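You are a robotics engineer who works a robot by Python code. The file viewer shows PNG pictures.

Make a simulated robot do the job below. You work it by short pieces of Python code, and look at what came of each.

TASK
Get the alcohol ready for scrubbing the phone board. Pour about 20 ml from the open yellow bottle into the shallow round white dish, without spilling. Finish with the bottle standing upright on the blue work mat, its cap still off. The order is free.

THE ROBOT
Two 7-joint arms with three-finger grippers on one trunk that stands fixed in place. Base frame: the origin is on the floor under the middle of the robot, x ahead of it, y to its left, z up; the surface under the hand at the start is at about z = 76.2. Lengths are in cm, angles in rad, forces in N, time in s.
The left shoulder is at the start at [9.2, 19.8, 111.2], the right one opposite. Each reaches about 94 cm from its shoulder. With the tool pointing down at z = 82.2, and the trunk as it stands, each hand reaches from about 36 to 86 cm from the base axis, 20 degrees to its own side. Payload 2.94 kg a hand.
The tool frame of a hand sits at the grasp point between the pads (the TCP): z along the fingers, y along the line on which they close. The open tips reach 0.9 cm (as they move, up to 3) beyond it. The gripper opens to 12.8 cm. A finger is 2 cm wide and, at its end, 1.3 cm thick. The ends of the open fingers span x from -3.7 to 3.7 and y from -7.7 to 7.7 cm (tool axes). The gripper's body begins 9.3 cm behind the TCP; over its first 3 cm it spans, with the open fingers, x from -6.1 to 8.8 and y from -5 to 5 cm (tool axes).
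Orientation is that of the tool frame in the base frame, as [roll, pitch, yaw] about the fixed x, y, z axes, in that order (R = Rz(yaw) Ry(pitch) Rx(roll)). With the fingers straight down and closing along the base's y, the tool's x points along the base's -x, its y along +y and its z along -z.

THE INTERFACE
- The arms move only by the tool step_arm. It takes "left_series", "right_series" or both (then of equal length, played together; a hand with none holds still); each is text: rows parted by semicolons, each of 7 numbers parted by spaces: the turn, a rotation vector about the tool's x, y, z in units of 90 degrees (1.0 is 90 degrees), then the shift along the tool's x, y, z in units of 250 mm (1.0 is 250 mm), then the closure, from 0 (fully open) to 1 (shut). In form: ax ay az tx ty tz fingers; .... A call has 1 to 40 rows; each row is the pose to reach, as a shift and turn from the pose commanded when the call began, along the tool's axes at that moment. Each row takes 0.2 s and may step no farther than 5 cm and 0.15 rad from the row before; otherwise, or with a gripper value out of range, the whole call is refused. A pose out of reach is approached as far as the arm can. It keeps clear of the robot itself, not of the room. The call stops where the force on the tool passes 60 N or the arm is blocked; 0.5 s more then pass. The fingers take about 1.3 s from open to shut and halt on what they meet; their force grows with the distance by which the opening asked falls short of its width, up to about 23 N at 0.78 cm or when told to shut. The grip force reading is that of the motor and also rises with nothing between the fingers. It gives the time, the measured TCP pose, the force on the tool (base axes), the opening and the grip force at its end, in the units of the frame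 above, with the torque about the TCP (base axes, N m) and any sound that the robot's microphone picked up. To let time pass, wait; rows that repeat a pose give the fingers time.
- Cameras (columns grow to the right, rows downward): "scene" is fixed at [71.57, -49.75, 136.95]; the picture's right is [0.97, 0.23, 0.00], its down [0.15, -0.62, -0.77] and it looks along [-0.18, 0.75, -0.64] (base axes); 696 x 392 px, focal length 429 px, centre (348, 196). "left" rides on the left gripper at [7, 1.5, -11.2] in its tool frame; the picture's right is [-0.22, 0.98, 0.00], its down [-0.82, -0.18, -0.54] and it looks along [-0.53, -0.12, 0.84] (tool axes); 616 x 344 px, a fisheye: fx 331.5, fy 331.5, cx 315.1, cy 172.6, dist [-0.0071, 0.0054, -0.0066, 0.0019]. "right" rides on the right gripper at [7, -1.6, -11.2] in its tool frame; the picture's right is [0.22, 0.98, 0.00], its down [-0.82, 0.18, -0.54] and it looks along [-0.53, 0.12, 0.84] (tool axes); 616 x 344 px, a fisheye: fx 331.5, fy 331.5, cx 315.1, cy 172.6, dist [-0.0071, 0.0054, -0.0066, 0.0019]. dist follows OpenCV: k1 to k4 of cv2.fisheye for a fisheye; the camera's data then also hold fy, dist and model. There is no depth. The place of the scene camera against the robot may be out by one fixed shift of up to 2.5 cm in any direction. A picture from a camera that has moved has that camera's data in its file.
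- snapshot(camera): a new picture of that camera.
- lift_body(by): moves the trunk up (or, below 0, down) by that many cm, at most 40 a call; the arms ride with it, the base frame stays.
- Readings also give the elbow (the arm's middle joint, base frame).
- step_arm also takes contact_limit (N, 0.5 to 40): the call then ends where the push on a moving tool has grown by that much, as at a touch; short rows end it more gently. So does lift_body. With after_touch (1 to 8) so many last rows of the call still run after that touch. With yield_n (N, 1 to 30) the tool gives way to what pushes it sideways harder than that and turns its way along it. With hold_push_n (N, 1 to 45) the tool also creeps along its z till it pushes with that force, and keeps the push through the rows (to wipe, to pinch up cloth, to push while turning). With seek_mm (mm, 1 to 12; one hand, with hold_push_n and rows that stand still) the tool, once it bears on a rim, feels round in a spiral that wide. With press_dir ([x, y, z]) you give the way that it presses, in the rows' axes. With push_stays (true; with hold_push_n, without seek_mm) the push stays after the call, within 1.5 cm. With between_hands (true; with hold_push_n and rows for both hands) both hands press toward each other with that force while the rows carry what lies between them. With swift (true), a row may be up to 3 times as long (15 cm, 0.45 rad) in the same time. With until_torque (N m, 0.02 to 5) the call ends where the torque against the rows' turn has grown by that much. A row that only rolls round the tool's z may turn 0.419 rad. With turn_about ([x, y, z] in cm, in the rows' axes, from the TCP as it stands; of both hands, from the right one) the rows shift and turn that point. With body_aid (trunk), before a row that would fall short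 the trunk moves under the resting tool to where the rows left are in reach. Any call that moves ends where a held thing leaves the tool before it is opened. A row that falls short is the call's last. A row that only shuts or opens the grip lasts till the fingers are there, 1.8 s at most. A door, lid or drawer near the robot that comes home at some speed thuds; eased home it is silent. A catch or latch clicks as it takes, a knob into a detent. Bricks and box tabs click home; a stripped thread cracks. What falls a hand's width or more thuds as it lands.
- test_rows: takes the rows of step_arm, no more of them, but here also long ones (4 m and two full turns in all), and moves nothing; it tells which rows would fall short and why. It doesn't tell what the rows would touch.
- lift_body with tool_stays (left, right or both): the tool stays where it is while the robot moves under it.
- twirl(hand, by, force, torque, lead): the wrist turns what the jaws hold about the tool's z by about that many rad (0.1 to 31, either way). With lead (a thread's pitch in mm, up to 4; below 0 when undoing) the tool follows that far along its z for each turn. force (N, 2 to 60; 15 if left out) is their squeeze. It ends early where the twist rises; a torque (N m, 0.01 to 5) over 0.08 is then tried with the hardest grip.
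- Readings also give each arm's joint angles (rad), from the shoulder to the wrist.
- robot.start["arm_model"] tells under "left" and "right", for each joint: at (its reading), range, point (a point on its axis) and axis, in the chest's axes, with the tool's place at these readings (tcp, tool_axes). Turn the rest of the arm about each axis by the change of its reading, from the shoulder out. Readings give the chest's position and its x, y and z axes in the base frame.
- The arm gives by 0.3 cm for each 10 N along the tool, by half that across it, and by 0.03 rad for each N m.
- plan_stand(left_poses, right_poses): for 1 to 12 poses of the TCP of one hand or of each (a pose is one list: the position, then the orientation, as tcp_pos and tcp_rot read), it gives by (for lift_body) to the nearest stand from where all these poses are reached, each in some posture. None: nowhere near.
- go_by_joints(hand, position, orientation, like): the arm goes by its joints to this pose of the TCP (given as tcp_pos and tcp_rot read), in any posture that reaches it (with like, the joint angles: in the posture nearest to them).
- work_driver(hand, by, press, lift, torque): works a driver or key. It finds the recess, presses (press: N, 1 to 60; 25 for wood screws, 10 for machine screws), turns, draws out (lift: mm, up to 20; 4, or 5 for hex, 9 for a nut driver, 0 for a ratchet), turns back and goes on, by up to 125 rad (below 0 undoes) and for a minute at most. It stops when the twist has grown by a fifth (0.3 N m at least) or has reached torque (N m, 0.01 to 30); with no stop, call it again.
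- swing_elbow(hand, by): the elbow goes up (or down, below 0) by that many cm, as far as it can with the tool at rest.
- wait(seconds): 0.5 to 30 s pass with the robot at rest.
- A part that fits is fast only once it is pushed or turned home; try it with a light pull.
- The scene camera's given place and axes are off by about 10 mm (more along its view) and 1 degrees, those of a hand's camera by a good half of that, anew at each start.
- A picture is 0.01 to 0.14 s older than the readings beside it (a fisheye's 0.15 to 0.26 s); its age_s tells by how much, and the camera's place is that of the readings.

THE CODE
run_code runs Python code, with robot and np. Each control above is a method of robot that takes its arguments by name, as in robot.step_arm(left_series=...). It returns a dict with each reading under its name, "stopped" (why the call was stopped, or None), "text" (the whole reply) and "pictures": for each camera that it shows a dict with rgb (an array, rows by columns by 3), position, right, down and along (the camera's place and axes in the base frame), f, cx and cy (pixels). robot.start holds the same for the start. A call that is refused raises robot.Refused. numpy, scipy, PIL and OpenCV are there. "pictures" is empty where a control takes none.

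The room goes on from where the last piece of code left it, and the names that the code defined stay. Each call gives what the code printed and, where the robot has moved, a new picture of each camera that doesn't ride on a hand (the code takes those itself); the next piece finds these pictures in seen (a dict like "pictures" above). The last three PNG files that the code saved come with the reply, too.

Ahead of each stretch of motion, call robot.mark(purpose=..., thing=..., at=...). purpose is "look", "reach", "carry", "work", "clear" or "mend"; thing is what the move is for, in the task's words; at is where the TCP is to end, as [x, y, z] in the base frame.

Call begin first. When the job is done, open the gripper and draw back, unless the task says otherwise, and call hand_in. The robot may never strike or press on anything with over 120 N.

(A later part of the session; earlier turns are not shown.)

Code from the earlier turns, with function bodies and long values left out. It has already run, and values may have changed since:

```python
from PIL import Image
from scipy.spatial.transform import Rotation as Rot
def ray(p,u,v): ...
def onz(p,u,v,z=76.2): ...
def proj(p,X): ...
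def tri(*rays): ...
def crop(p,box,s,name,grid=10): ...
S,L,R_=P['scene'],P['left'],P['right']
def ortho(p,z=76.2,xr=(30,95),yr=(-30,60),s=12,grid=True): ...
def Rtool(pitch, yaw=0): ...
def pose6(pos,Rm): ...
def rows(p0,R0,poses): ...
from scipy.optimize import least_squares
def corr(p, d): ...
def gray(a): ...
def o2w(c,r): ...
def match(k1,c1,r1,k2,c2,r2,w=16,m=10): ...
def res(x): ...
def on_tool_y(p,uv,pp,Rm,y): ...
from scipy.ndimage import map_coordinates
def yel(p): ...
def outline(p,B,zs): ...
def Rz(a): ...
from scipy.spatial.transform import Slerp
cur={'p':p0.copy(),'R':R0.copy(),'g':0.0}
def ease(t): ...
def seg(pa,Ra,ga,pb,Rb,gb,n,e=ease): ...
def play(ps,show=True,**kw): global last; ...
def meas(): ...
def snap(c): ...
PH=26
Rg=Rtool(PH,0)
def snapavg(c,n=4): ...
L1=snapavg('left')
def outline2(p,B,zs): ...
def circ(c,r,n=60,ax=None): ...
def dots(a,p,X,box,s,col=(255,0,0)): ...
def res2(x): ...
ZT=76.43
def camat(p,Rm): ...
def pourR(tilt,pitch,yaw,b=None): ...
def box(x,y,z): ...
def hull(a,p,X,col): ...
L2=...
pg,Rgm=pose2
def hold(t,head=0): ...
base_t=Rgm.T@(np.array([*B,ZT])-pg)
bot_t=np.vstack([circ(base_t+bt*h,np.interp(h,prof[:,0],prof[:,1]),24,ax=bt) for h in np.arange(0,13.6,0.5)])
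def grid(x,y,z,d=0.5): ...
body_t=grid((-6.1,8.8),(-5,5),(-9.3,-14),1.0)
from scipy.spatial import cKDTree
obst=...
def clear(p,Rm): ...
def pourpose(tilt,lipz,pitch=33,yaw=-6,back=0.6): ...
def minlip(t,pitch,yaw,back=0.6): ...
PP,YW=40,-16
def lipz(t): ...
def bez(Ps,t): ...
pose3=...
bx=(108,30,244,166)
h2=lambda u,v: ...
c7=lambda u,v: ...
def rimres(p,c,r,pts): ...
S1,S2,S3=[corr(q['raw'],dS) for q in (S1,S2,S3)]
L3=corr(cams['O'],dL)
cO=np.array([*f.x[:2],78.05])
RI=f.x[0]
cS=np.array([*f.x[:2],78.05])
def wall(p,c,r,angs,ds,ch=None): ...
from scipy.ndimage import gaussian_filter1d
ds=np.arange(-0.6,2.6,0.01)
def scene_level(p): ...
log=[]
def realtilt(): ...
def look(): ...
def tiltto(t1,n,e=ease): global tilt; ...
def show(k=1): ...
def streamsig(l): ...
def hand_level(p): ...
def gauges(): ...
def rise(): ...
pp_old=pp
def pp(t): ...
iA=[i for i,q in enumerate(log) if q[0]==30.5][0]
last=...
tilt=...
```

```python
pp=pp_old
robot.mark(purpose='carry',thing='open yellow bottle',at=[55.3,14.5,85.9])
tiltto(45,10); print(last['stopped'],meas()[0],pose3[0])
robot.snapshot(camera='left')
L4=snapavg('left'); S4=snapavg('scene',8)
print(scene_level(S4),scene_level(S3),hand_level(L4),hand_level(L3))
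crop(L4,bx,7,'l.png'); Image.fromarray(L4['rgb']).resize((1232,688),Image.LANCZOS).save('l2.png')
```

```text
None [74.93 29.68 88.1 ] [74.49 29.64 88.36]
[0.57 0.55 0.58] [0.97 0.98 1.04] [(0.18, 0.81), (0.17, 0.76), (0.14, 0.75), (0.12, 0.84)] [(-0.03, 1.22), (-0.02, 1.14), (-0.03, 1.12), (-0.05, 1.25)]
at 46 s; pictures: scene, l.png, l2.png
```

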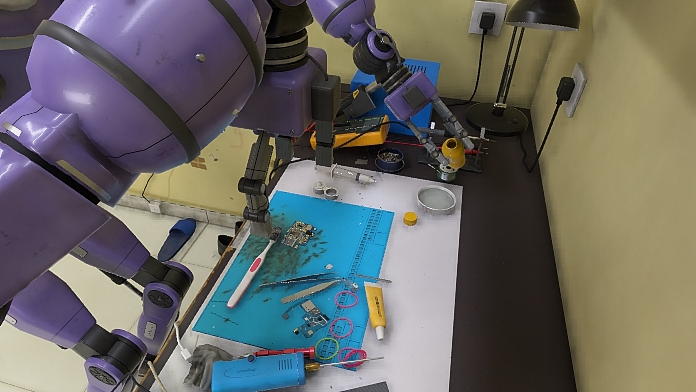

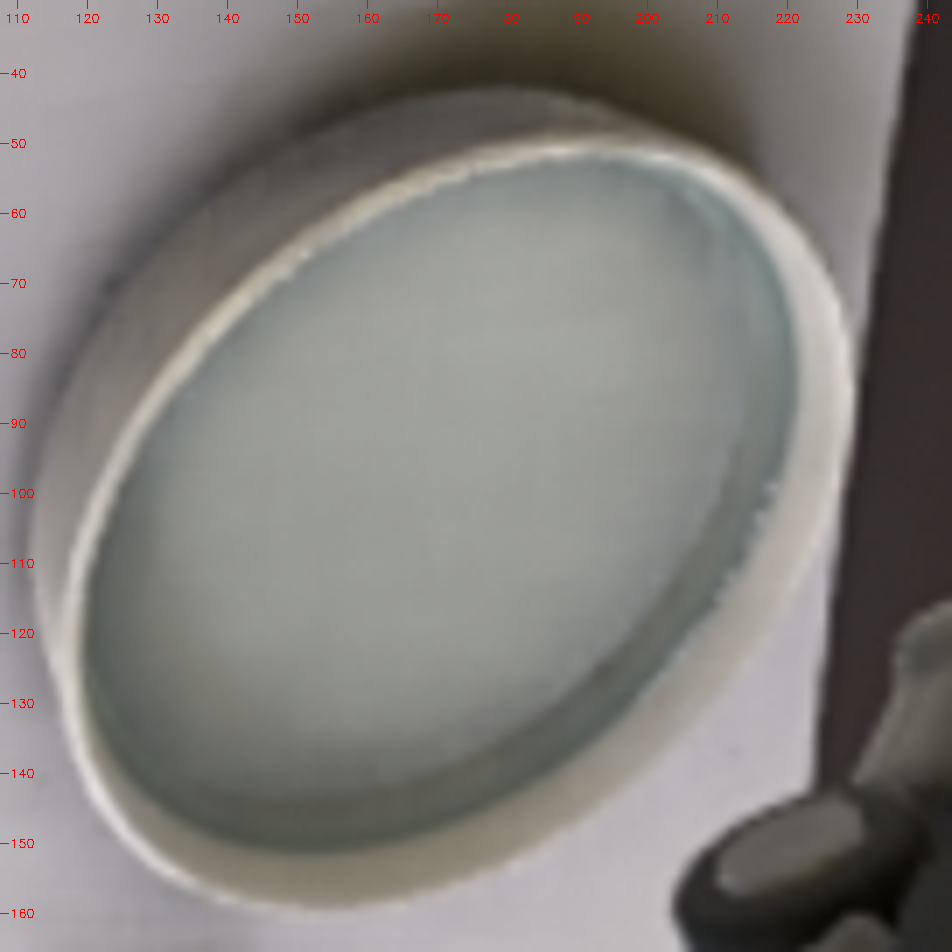

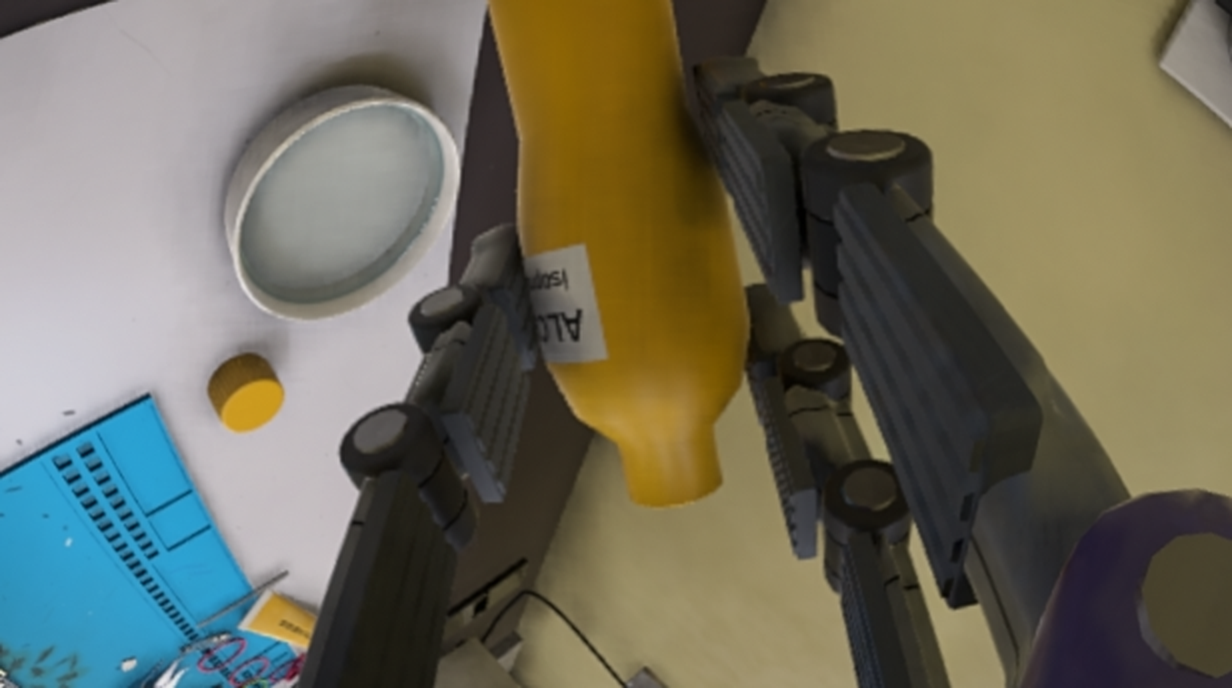

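```python
L4=snapavg('left',6); S4=snapavg('scene',8); R4=snapavg('right',8); print(scene_level(S4),hand_level(L4))
def edgepts(p,c,r,angs,feat,sign,w=3,sig=0.7):
    im=feat(p['f32']); out=[]
    for a in angs:
        aa=np.radians(a+np.linspace(-2.5,2.5,7)); X=np.array(c)+r*np.c_[np.cos(aa),np.sin(aa),0*aa]; uv=proj(p,X)
        t=uv[-1]-uv[0]; t/=np.linalg.norm(t); n=np.array([t[1],-t[0]])
        if n@(uv[3]-proj(p,c)[0])<0: n=-n
        s=np.arange(-w-2,w+2,0.05); Q=uv[:,None]+s[None,:,None]*n
        pr=map_coordinates(im,[Q[...,1],Q[...,0]],order=1).mean(0); g=gaussian_filter1d(pr,sig/0.05,order=1)
        g=np.abs(g) if sign==0 else sign*g
        m=np.abs(s)<w; out.append(uv.mean(0)+s[m][g[m].argmax()]*n)
    return np.array(out)
red=lambda a:a[...,0]; bg=lambda a:a[...,2]/(a[...,1]+1)
fits={}
for nm,p,d0 in (('before',L3,0.92),('after',L4,0.6)):
    c=cO.copy(); ro=4.14
    for it in range(3):
        po=np.vstack([edgepts(p,c,ro,np.arange(60,200,6),red,-1),edgepts(p,c,ro,np.arange(-125,-45,6),bg,1),edgepts(p,c,ro,np.arange(-15,25,6),red,-1)])
        f=least_squares(lambda v:rimres(p,[v[0],v[1],78.05],v[2],po),[c[0],c[1],ro],loss='soft_l1',f_scale=0.4); c=np.array([*f.x[:2],78.05]); ro=f.x[2]
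    pi_=edgepts(p,c,3.93,np.arange(60,200,6),red,1,2); fi=least_squares(lambda v:rimres(p,c,v[0],pi_),[3.9],loss='soft_l1',f_scale=.4)
    pl=edgepts(p,c-[0,0,d0],3.78,np.arange(-145,40,5),red,1)
    fl=least_squares(lambda v:rimres(p,c-[0,0,v[0]],v[1],pl),[d0,3.8],loss='soft_l1',f_scale=.4)
    fx=least_squares(lambda v:rimres(p,c-[0,0,v[0]],3.8,pl),[d0],loss='soft_l1',f_scale=.4)
    print(nm,'rim',f.x.round(2),np.abs(f.fun).mean().round(2),'inner',fi.x.round(2),'liquid d,r',fl.x.round(3),np.abs(fl.fun).mean().round(2),'d at r=3.8',fx.x.round(3))
    pf=edgepts(p,c-[0,0,1.4],4.0,np.arange(50,200,6),lambda a:a[...,0],-1); ff=least_squares(lambda v:rimres(p,c-[0,0,v[0]],v[1],pf),[1.5,4],loss='soft_l1',f_scale=.4); print('  foot',ff.x.round(2),np.abs(ff.fun).mean().round(2))
    fits[nm]=fl.x
(d0,r0),(d1,r1)=fits['before'],fits['after']; print('ml',np.pi*(d0-d1)*(r0*r0+r0*r1+r1*r1)/3)
for nm,p,d0 in (('before',S3,0.92),('after',S4,0.55)):
    pl=edgepts(p,cS-[0,0,d0],3.8,np.arange(5,178,5),red,1,1.6,0.5)
    fl=least_squares(lambda v:rimres(p,cS+[v[2],0,-v[0]],v[1],pl),[d0,3.8,0],loss='soft_l1',f_scale=.2); print('scene',nm,fl.x.round(3),np.abs(fl.fun).mean().round(2))
a=crop(L1,(325,0,385,48),14,'tmp0.jpg');b=crop(L2,(330,0,390,48),14,'tmp0.jpg'); Image.fromarray(np.hstack([a,b])).save('side.png')
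```

```text
[0.57 0.55 0.58] [(0.18, 0.81), (0.17, 0.76), (0.13, 0.76), (0.11, 0.84)]
before rim [74.42 25.11  4.07] 0.41 inner [3.86] liquid d,r [0.835 3.707] 0.35 d at r=3.8 [0.948]
  foot [1.48 3.82] 0.16
after rim [74.37 25.27  4.03] 0.42 inner [3.82] liquid d,r [0.515 3.732] 0.25 d at r=3.8 [0.597]
  foot [1.43 3.81] 0.1
ml 13.908915956480735
scene before [ 0.909  3.825 -0.002] 0.21
scene after [ 0.509  3.88  -0.038] 0.23
at 46 s; pictures: side.png
```

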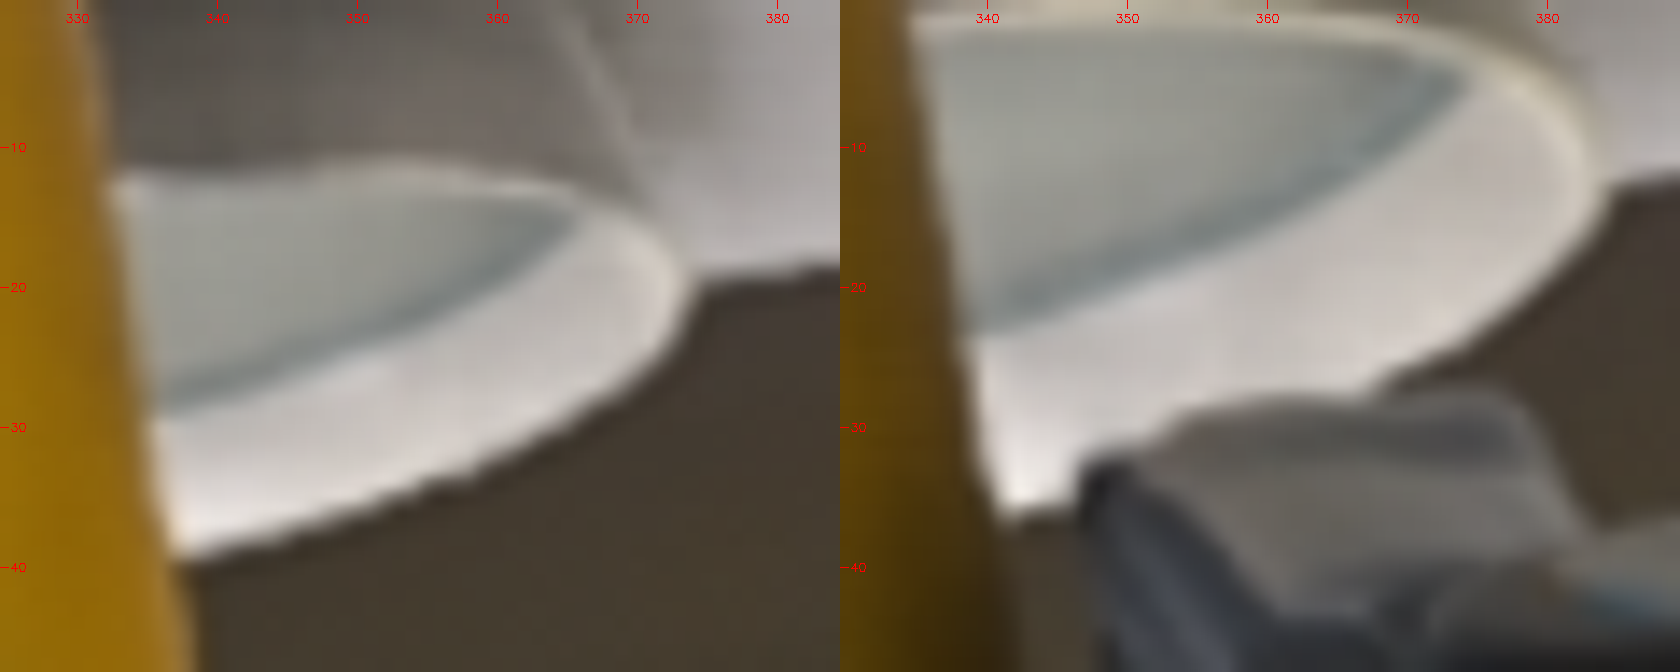

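```python
def pp(t):
    k=np.clip((t-78)/11.5,0,1)
    return pourpose(t,lipz(t)-0.5*k,PP,YW,0.6+0.7*k)
robot.mark(purpose='work',thing='pour alcohol from the yellow bottle into the white dish',at=list(map(float,pp(90.4)[0])))
tiltto(87,16); gauges()
tiltto(90.3,6); gauges()
hist=[]
for i in range(12):
    v=np.mean(rise()); hist.append(v)
    if v>=0.615: break
    if len(hist)>=4 and v-hist[-4]<0.02 and tilt<91.2:
        tiltto(tilt+0.4,2,lambda t:t); hist=[]
    else: last=robot.wait(seconds=0.6)
    gauges()
if np.mean(rise())>=0.60:
    tiltto(45,13,lambda t:np.sin(t*np.pi/2)*0.4+0.6*ease(t)); gauges()
keep=log[:]; log=log[:-1]; show(3); log=keep
```

```text
t 49.0 tilt 87.04 level [0.57 0.55 0.57] None [0.4, 0.0, -0.5] []
   hand [(-0.03, 0.81), (-0.08, 0.79)] rise hand 0.42 scene 0.45 tint [0.74  0.768 0.726]
t 50.8 tilt 89.92 level [0.58 0.55 0.57] None [0.1, -0.1, -0.3] []
   hand [(-0.17, 0.81), (-0.2, 0.8)] rise hand 0.41 scene 0.44 tint [0.73  0.758 0.718]
t 51.6 tilt 89.92 level [0.47 0.48 0.5 ] None [0.8, -0.5, -1.1] []
   hand [(-0.09, 0.72), (-0.13, 0.7)] rise hand 0.51 scene 0.53 tint [0.745 0.767 0.735]
t 52.4 tilt 89.92 level [0.46 0.47 0.49] None [0.2, 0.2, 0.1] []
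   hand [(-0.09, 0.7), (-0.14, 0.69)] rise hand 0.53 scene 0.54 tint [0.744 0.767 0.733]
t 53.2 tilt 89.92 level [0.46 0.46 0.48] None [0.0, 0.0, -1.2] []
   hand [(-0.08, 0.69), (-0.12, 0.66)] rise hand 0.54 scene 0.54 tint [0.742 0.767 0.732]
t 54.0 tilt 89.92 level [0.45 0.45 0.48] None [-0.1, 0.2, -0.8] []
   hand [(-0.09, 0.68), (-0.13, 0.65)] rise hand 0.55 scene 0.55 tint [0.743 0.766 0.732]
t 54.8 tilt 89.92 level [0.45 0.45 0.45] None [0.4, 0.0, -0.3] []
   hand [(-0.08, 0.66), (-0.14, 0.66)] rise hand 0.56 scene 0.56 tint [0.742 0.766 0.73 ]
t 55.6 tilt 89.92 level [0.45 0.45 0.45] None [0.8, 0.1, 0.5] []
   hand [(-0.08, 0.66), (-0.13, 0.64)] rise hand 0.57 scene 0.56 tint [0.741 0.765 0.731]
t 56.2 tilt 89.92 level [0.5  0.5  0.52] None [-0.5, -0.2, -1.0] []
   hand [(-0.08, 0.74), (-0.14, 0.74)] rise hand 0.48 scene 0.50 tint [0.724 0.753 0.712]
t 56.8 tilt 90.62 level [0.5  0.5  0.52] None [0.6, -0.8, 0.0] []
   hand [(-0.02, 0.77), (-0.02, 0.74)] rise hand 0.46 scene 0.50 tint [0.726 0.752 0.715]
t 57.8 tilt 90.62 level [0.45 0.45 0.45] None [0.5, -0.1, 0.5] []
   hand [(-0.01, 0.65), (-0.02, 0.64)] rise hand 0.57 scene 0.56 tint [0.746 0.766 0.734]
t 58.5 tilt 90.62 level [0.45 0.45 0.45] None [-0.4, -0.8, -0.5] []
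   hand [(-0.01, 0.63), (-0.02, 0.62)] rise hand 0.59 scene 0.56 tint [0.745 0.768 0.735]
t 59.4 tilt 90.62 level [0.45 0.45 0.45] None [-0.1, -0.3, -0.1] []
   hand [(0.0, 0.61), (-0.02, 0.61)] rise hand 0.61 scene 0.56 tint [0.746 0.768 0.734]
t 60.2 tilt 90.62 level [0.45 0.45 0.45] None [0.8, 0.7, -1.3] []
   hand [(0.0, 0.59), (0.0, 0.58)] rise hand 0.64 scene 0.56 tint [0.745 0.767 0.735]
at 60 s; pictures: scene, l.png, s.png
```

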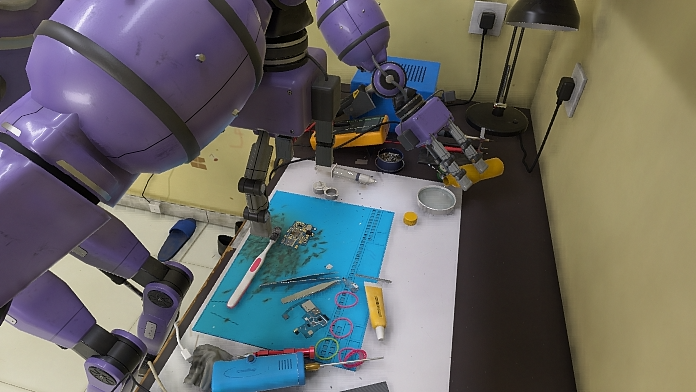

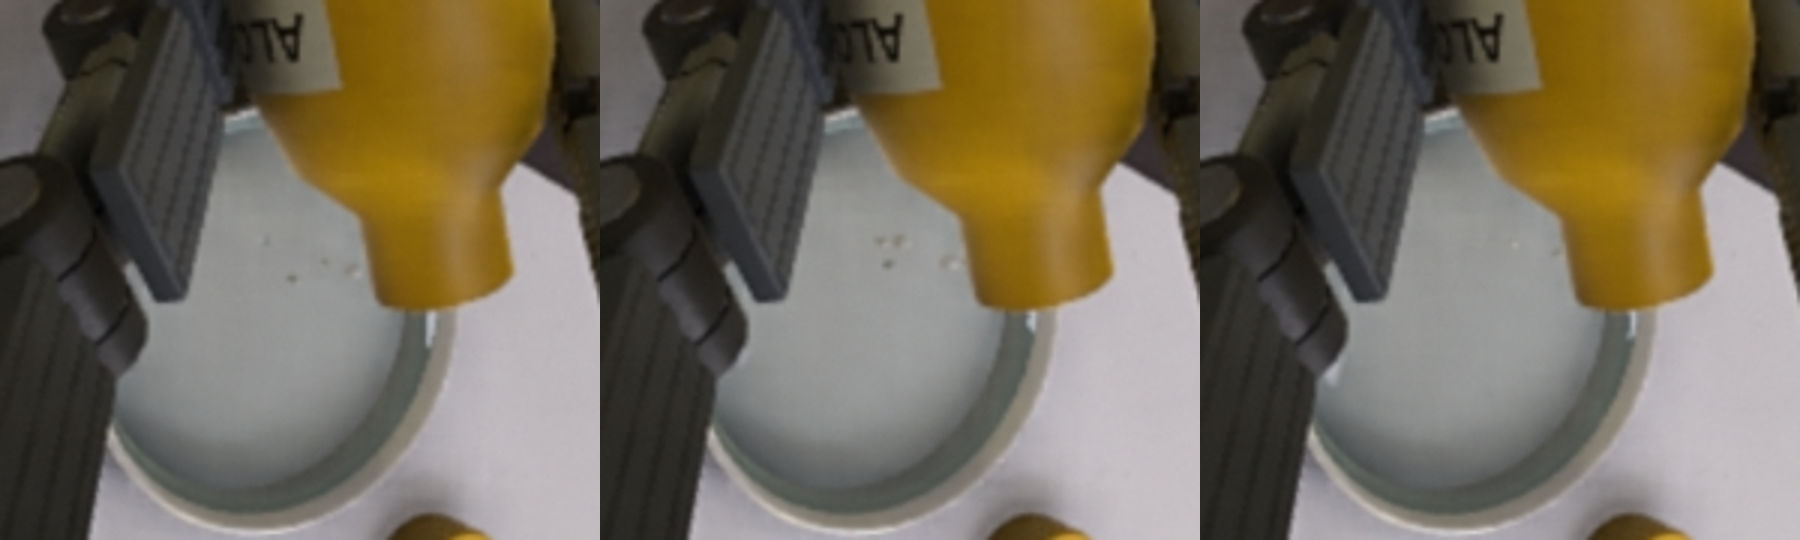

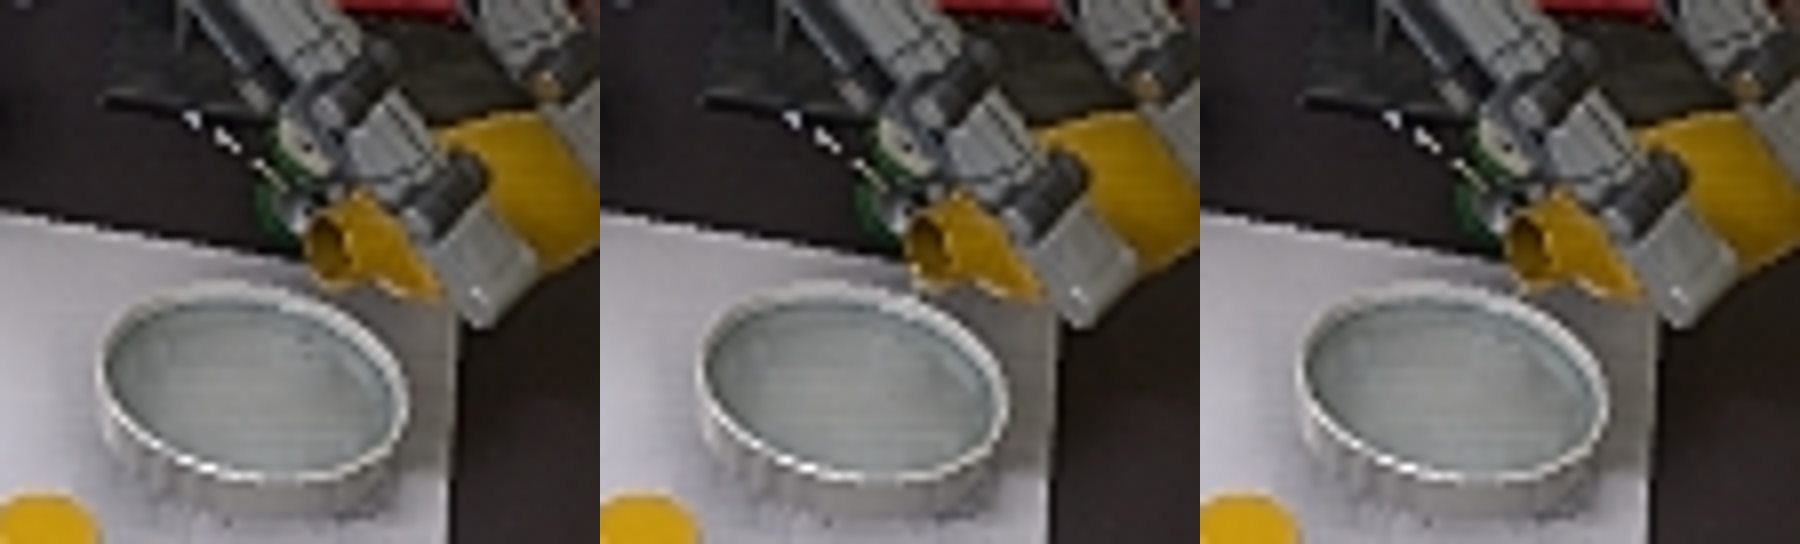

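```python
robot.mark(purpose='work',thing='stop the pour into the white dish',at=list(map(float,pp(45)[0])))
tiltto(45,13,lambda t:np.sin(t*np.pi/2)*0.4+0.6*ease(t))
def scene_level(p):
    out=[]
    for a0 in (55,80,105):
        W=wall(p,cS,RI,np.arange(a0,a0+25,0.5),ds)[...,0].mean(1); g=gaussian_filter1d(W,14,order=1)
        m=(ds>0.1)&(ds<2); out.append(ds[m][g[m].argmin()])
    return np.array(out)
print(scene_level(log[-1][3])); gauges()
```

```text
[0.35 0.32 0.34]
t 63.4 tilt 45.01 level [0.44 0.44 0.46] None [-0.8, 0.7, 0.8] []
   hand [(0.28, 0.69), (0.27, 0.64)] rise hand 0.55 scene 0.56 tint [0.771 0.8   0.757]
at 63 s; pictures: scene
```

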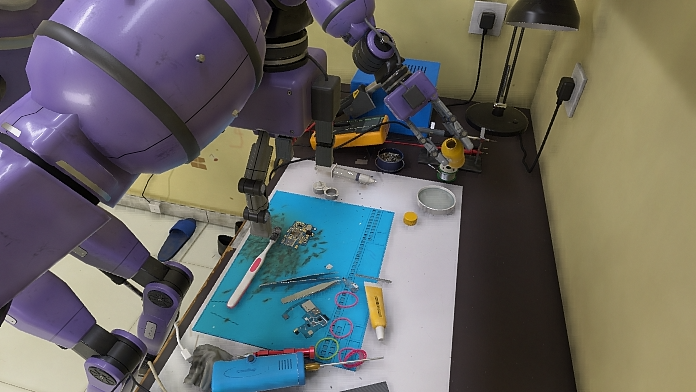

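```python
L5=snapavg('left',6); S5=snapavg('scene',8); print(scene_level(S5),hand_level(L5))
p=L5; c=np.array([74.37,25.27,78.05]); ro=4.05; d0=0.42
for it in range(3):
    po=np.vstack([edgepts(p,c,ro,np.arange(60,200,6),red,-1),edgepts(p,c,ro,np.arange(-125,-45,6),bg,1),edgepts(p,c,ro,np.arange(-15,25,6),red,-1)])
    f=least_squares(lambda v:rimres(p,[v[0],v[1],78.05],v[2],po),[c[0],c[1],ro],loss='soft_l1',f_scale=0.4); c=np.array([*f.x[:2],78.05]); ro=f.x[2]
pl=edgepts(p,c-[0,0,d0],3.78,np.arange(-145,40,5),red,1)
fl=least_squares(lambda v:rimres(p,c-[0,0,v[0]],v[1],pl),[d0,3.8],loss='soft_l1',f_scale=.4)
(d0,r0),(d1,r1)=fits['before']*4.12/4.07,fl.x*4.12/ro; print(f.x,fl.x,'hand ml',np.pi*(d0-d1)*(r0*r0+r0*r1+r1*r1)/3)
pl=edgepts(S5,cS-[0,0,0.42],3.88,np.arange(5,178,5),red,1,1.6,0.5)
fl=least_squares(lambda v:rimres(S5,cS+[v[2],0,-v[0]],v[1],pl),[0.42,3.8,0],loss='soft_l1',f_scale=.2); print('scene',fl.x,'ml',np.pi*(0.909-fl.x[0])*((3.825+fl.x[1])/2)**2)
Image.fromarray(np.hstack([crop(L3,(60,0,270,230),4,'tmp0.jpg',0),crop(L5,(60,0,270,230),4,'tmp0.jpg',0)])).save('l.png')
# plan the carry to the mat
SP=np.array([56.3,14.8]); Rp=Rgm.copy()
pl_t=np.array([*SP,ZT+0.2])-Rp@base_t-np.array([0.08,-0.03,0.1])
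above=pl_t+[0,0,0.9]
sl=Slerp([0,1],Rot.from_matrix([cur['R'],Rg])); n=22; psC=[]
for i in range(1,n+1):
    t=ease(i/n); psC.append((bez([cur['p'],cur['p']+[-4,-3,2.5],[64,22,92],above+[0,0,6],above],t),sl(ease(np.clip(i/n/0.6,0,1))).as_matrix(),0.73))
obst['loupe']=np.vstack([circ([52,21.3,78],1.6),circ([49,22.3,78],1.6)]); obst['syr']=grid((46,61),(27.5,30),(77,79)); obst['pcb']=grid((43,52),(3,11.5),(77,78))
trees={k:cKDTree(v) for k,v in obst.items()}
for q in psC[1::2]: print(q[0].round(1),clear(q[0],q[1]))
print(robot.test_rows(left_series=rows(cur['p'],cur['R'],psC+[(pl_t,Rg,.73),(pl_t-8*Rg[:,2]+[0,0,3],Rg,.3),(pl_t+[-11,6,15],Rtool(55,0),0)]))['text'])
```

```text
[0.44 0.44 0.46] [(0.29, 0.68), (0.27, 0.64), (0.25, 0.62), (0.21, 0.71)]
[74.33357591 25.37660342  4.01025339] [0.40058813 3.732419  ] hand ml 19.617192223479574
scene [ 0.40013053  3.898002   -0.0447048 ] ml 23.837931516036402
[74.2 29.5 88.3] {'bot': ('spool', 1.2), 'thumb': ('dish', 5.9), 'body': ('meter', 2.8)}
[73.1 28.7 88.9] {'bot': ('spool', 2.0), 'thumb': ('dish', 7.0), 'body': ('meter', 3.9)}
[71.2 27.3 89.7] {'bot': ('dish', 2.4), 'thumb': ('dish', 8.0), 'body': ('meter', 5.3)}
[68.5 25.2 90.5] {'bot': ('dish', 2.9), 'thumb': ('dish', 9.2), 'body': ('meter', 5.9)}
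[65.3 22.8 91.1] {'bot': ('dish', 4.3), 'thumb': ('cap', 10.7), 'body': ('meter', 8.6)}
[61.9 20.1 91.3] {'bot': ('table', 5.5), 'thumb': ('cap', 12.0), 'body': ('syr', 8.8)}
[58.8 17.8 90.9] {'bot': ('table', 5.2), 'thumb': ('table', 12.3), 'body': ('loupe', 9.1)}
[56.7 16.  89.9] {'bot': ('table', 4.2), 'thumb': ('table', 11.3), 'body': ('pcb', 8.0)}
[55.5 15.1 88.5] {'bot': ('table', 2.8), 'thumb': ('table', 9.9), 'body': ('pcb', 6.7)}
[55.2 14.8 87.2] {'bot': ('table', 1.5), 'thumb': ('table', 8.6), 'body': ('pcb', 5.4)}
[55.2 14.8 86.7] {'bot': ('table', 1.0), 'thumb': ('table', 8.1), 'body': ('pcb', 4.9)}
left hand would fall short: row 24, 25 (row 24: joint 4 at its end (1 is at the shoulder); short by 5.6 cm and 0.0 rad; the last pose is in reach with the trunk moved by -15.0 cm; with body_aid the robot looks for a place from which the rows are in reach)
at 63 s; pictures: scene, l.png
```

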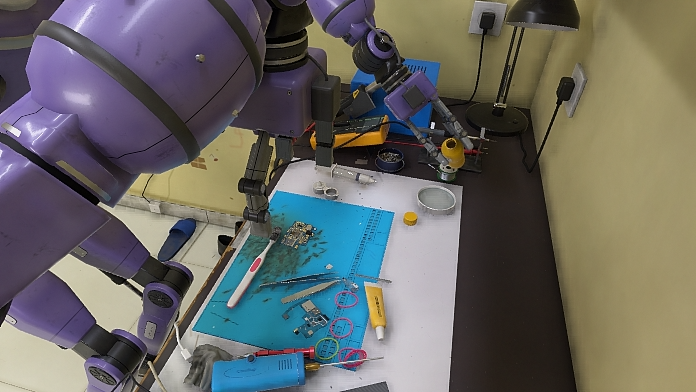

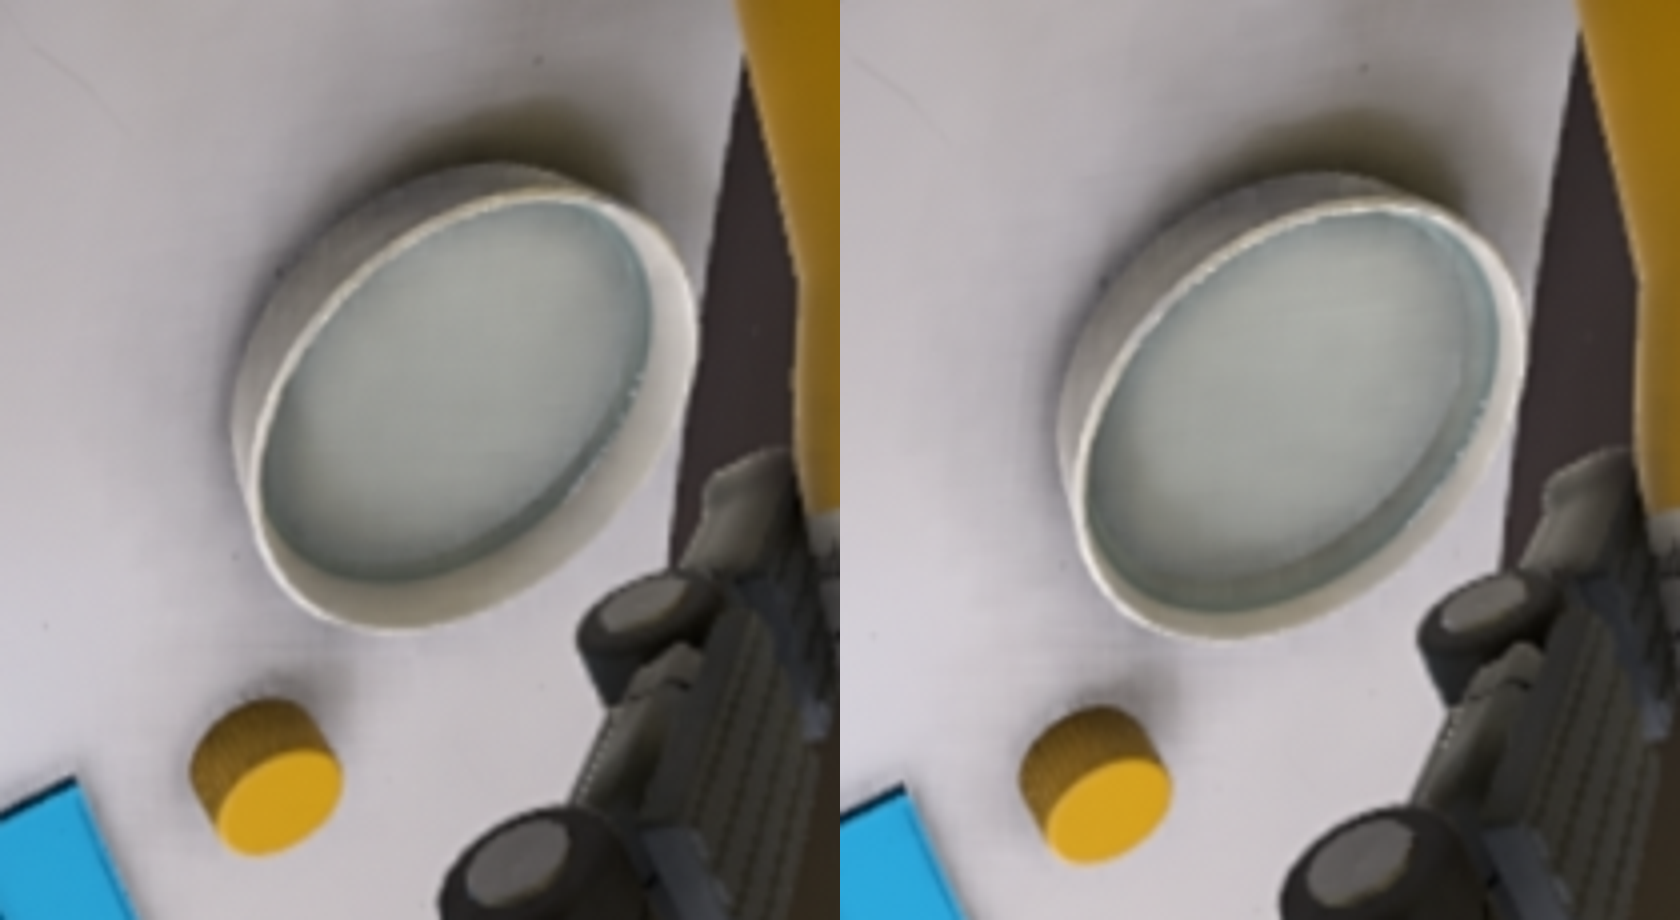

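```python
SP=np.array([57.4,13.2]); Rp=Rtool(PH,-16)
pl_t=np.array([*SP,ZT+0.2])-Rp@base_t-np.array([0.08,-0.03,0.1])
above=pl_t+[0,0,0.7]
sl=Slerp([0,1],Rot.from_matrix([cur['R'],Rp])); n=22; psC=[]
for i in range(1,n+1):
    t=ease(i/n); psC.append((bez([cur['p'],cur['p']+[-4,-3,2.5],[64,22,92],above+[0,0,6],above],t),sl(ease(np.clip(i/n/0.6,0,1))).as_matrix(),0.73))
def retreat(p,Rm):
    Re=Rtool(60,-16); sl=Slerp([0,1],Rot.from_matrix([Rm,Re])); n=12; e=p+np.array([-8,7,16])
    return [(bez([p,p-4*Rm[:,2]+[0,0,1.5],p-6*Rm[:,2]+[0,0,11],e],ease(i/n)),sl(ease(i/n)).as_matrix(),0.3*(1-ease(i/n))) for i in range(1,n+1)]
cl=[clear(q[0],q[1]) for q in psC]; print(min(c['bot'][1] for c in cl if c['bot'][0]!='table'),min(c['body'][1] for c in cl),cl[-1])
t=robot.test_rows(left_series=rows(cur['p'],cur['R'],psC+[(pl_t,Rp,.73)]+retreat(pl_t,Rp)))['text']; print(t)
if t.startswith('every'):
    robot.mark(purpose='carry',thing='yellow bottle, onto the blue work mat',at=list(map(float,pl_t)))
    play(psC,show=False); print(last['stopped'],meas()[0],realtilt())
    if last['stopped'] is None:
        play([(above-[0,0,0.15*i],Rp,0.73) for i in range(1,10)],contact_limit=2.5)
    print(realtilt(),'bottle base',meas()[0]+meas()[1]@base_t)
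    l=snap('left'); r_=snap('right')
    Image.fromarray(np.vstack([l['rgb'],r_['rgb']])).resize((1232,1376),Image.LANCZOS).save('l.png')
```

```text
1.2 2.9 {'bot': ('table', 0.8), 'thumb': ('table', 7.9), 'body': ('pcb', 4.7)}
every row is in reach
None [56.49 13.53 86.57] 0.11838052856357245
t: 69.8
left_tcp_pos: [56.65, 13.43, 86.0]
left_tcp_rot: [-3.136, 1.121, 2.867]
left_ft_force: [-0.5, 0.6, 1.6]
left_ft_torque: [0.0, -0.01, 0.02]
left_gripper_width: 4.21
left_grasp_force: 17.3
left_joint angles: [-0.977, 2.429, 0.946, 2.344, -0.216, -1.096, 2.14]
left_elbow: [33.48, 44.77, 118.46]
left joints allow a turn about the tool's z of: [5.236, -0.873]
trunk travel left (down, up): [-32.9, 21.8]
chest position: [6.8, -0.01, 112.51]
chest axes: [[0.8377, 0.0, -0.5461], [0.0, 1.0, 0.0], [0.5461, 0.0, 0.8377]]
stopped in row 6 (left hand): the force on the tool changed by as much as was asked; the commanded pose now lies on the row's line, as far along as the tool got
0.172874895894873 bottle base [57.68529032 13.12712981 76.73213382]
at 70 s; pictures: scene, l.png
```

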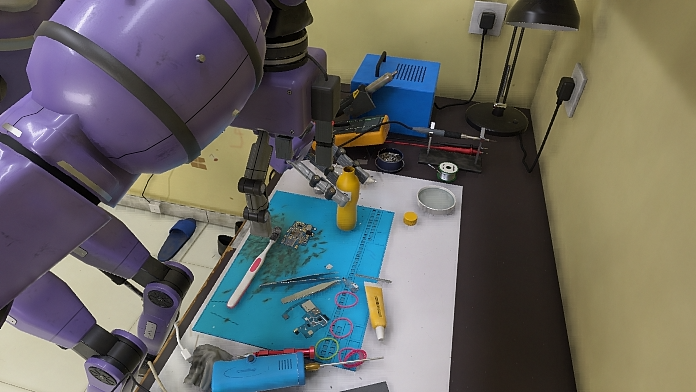

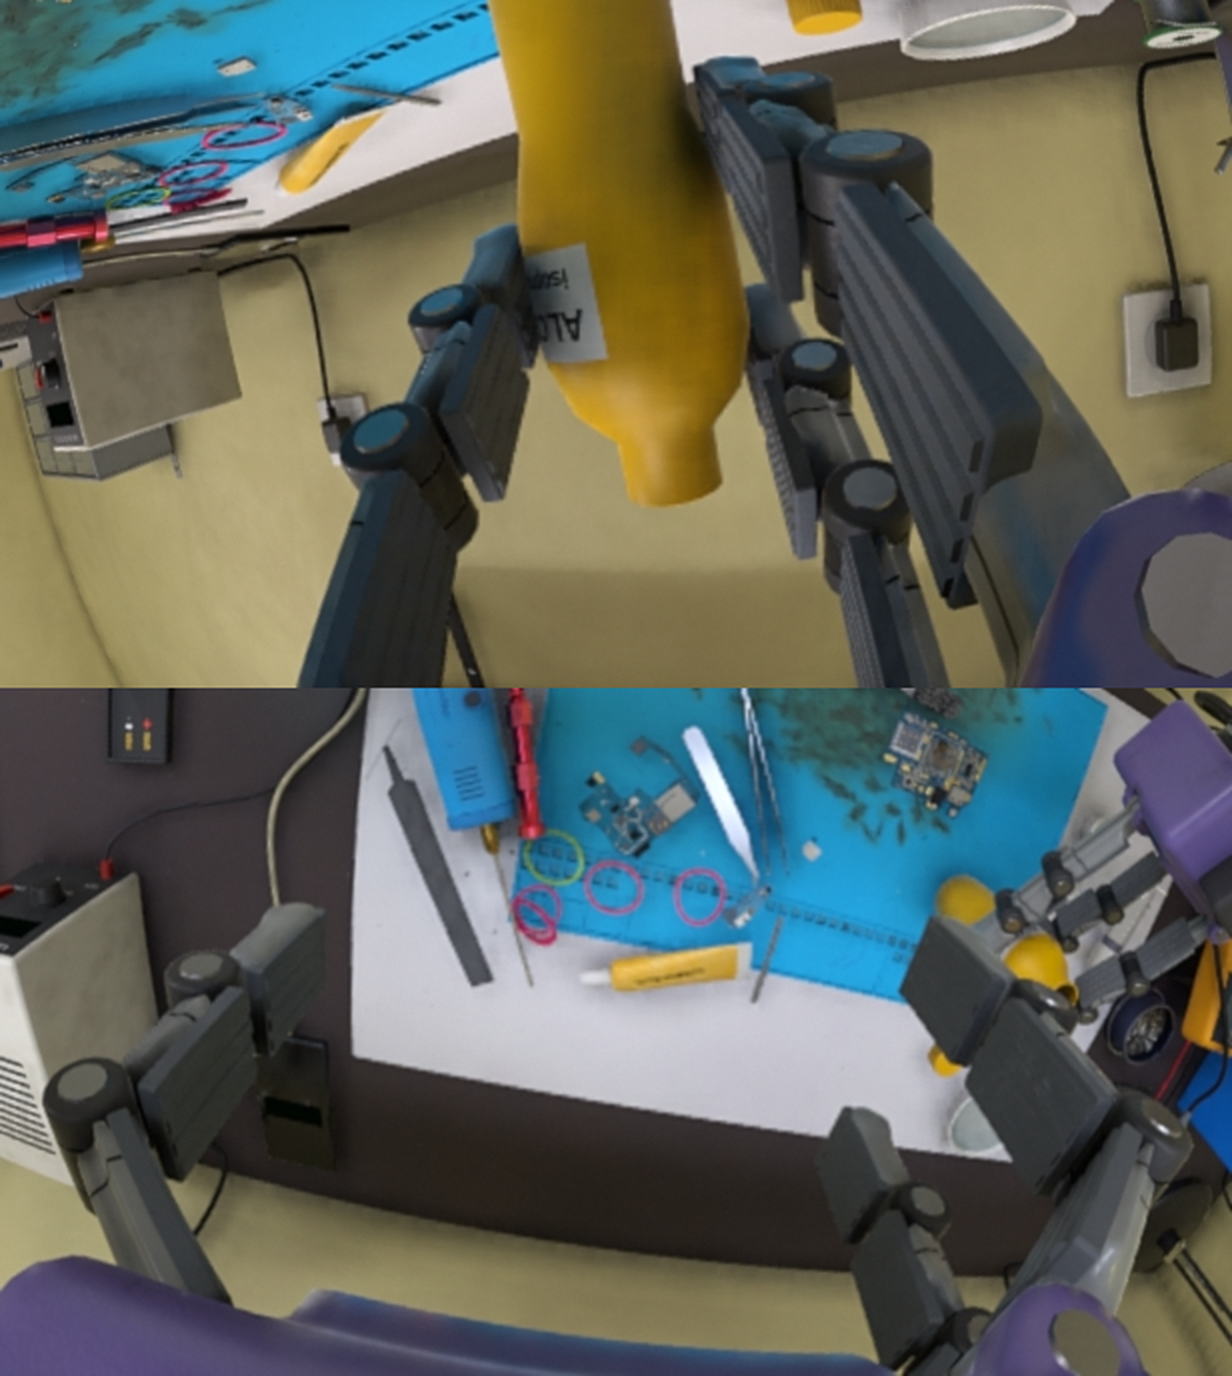

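```python
p_,Rm=cur['p'].copy(),cur['R'].copy()
ps=[(p_,Rm,0.6),(p_,Rm,0.3)]+retreat(p_,Rm)
# clearance of the fingers from the standing bottle
Wb=p_+bot_t@Rm.T; tb=cKDTree(Wb)
for q,Rq,g in ps[2:]:
    hw=(12.8-12.2*g)/2; F=np.vstack([grid((-1,1),(-hw,-hw-1.5),(-9.3,2.3)),grid((-3.7,3.7),(hw,hw+1.5),(-9.3,2.3)),body_t])
    print(round(tb.query(q+F@Rq.T)[0].min(),1),end=' ')
t=robot.test_rows(left_series=rows(cur['p'],cur['R'],ps))['text']; print(t)
mn=min(tb.query(q+np.vstack([grid((-1,1),(-4.5,-6),(-9.3,2.3)),grid((-3.7,3.7),(4.5,6),(-9.3,2.3)),body_t])@Rq.T)[0].min() for q,Rq,g in ps[2:])
if t.startswith('every') and mn>1.5:
    robot.mark(purpose='clear',thing='yellow bottle',at=list(map(float,ps[-1][0])))
    play(ps)
    l=snapavg('left'); s_=snapavg('scene',8)
    Image.fromarray(l['rgb']).resize((1232,688),Image.LANCZOS).save('l.png')
    Image.fromarray(np.vstack([crop(S,(270,110,510,260),5,'tmp0.jpg',0),crop(s_,(270,110,510,260),5,'tmp0.jpg',0)])).save('s.png')
```

```text
2.5 2.6 2.8 3.5 4.6 5.9 7.6 9.4 11.0 12.1 12.7 12.9 every row is in reach
t: 74.0
left_tcp_pos: [48.51, 20.4, 102.02]
left_tcp_rot: [3.14, 0.521, 2.865]
left_ft_force: [0.2, 0.3, 0.0]
left_ft_torque: [0.0, -0.03, 0.02]
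left_gripper_width: 12.8
left_grasp_force: 0.0
left_joint angles: [-0.236, 1.977, 1.112, 2.402, 1.557, -1.162, 0.934]
left_elbow: [19.71, 52.21, 124.16]
left joints allow a turn about the tool's z of: [3.84, -1.92]
trunk travel left (down, up): [-32.9, 21.8]
chest position: [6.81, -0.02, 112.48]
chest axes: [[0.8375, 0.0001, -0.5464], [0.0, 1.0, 0.0001], [0.5464, 0.0, 0.8375]]
at 74 s; pictures: scene, l.png, s.png
```

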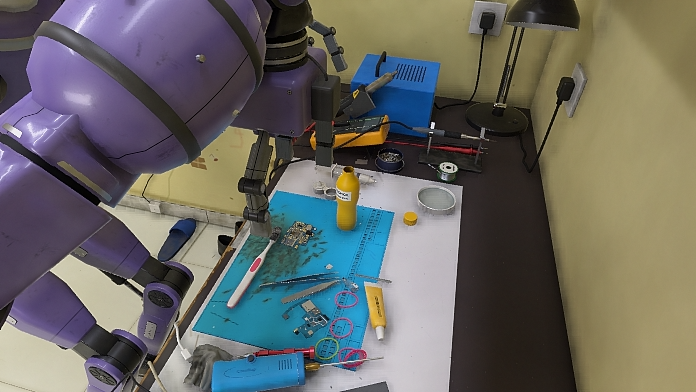

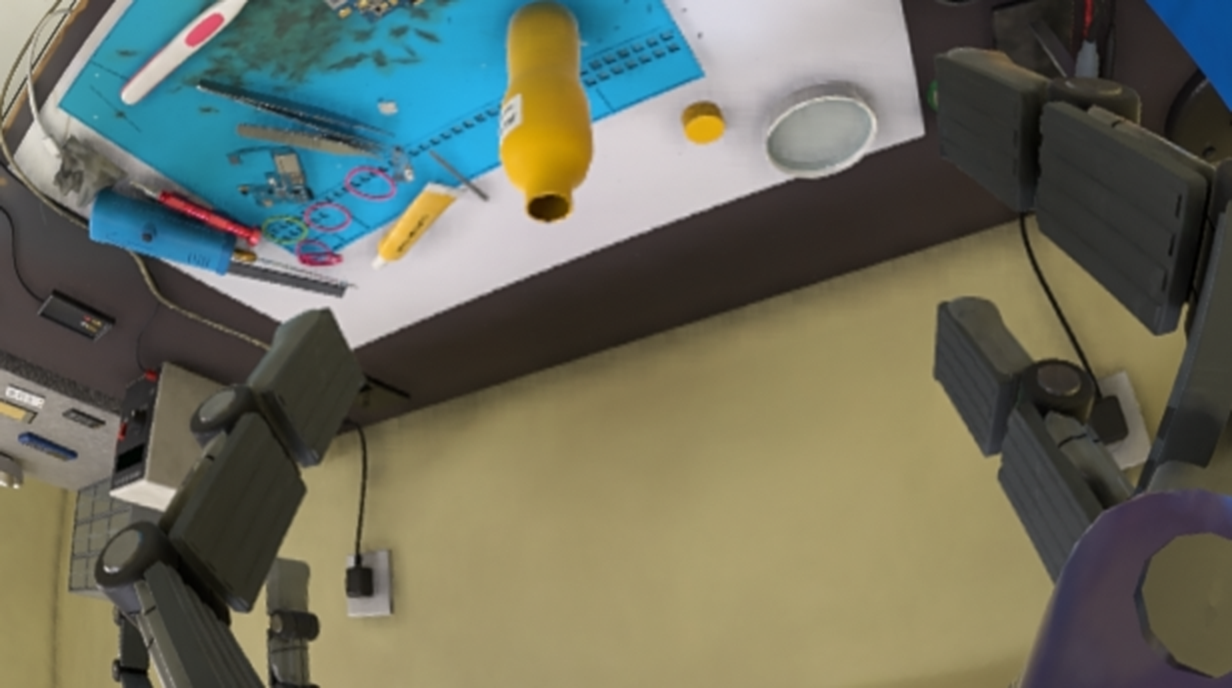

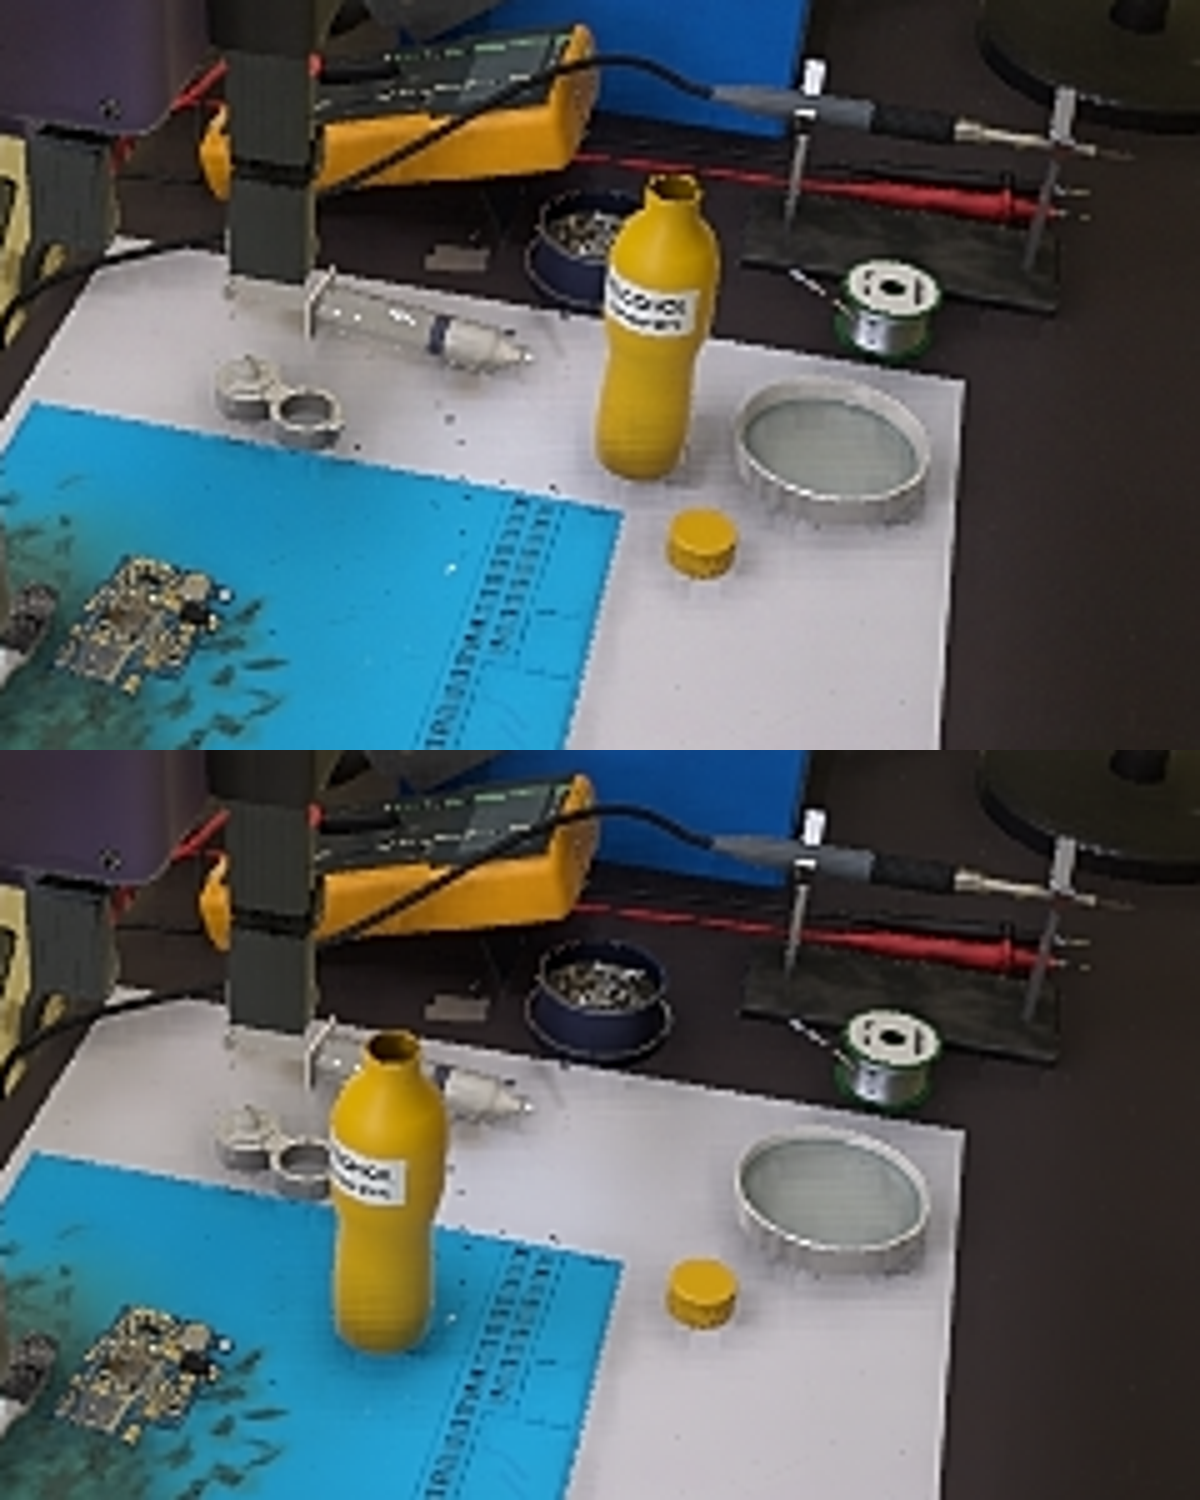

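Request:
hand_in()

```text
Handed in.
```

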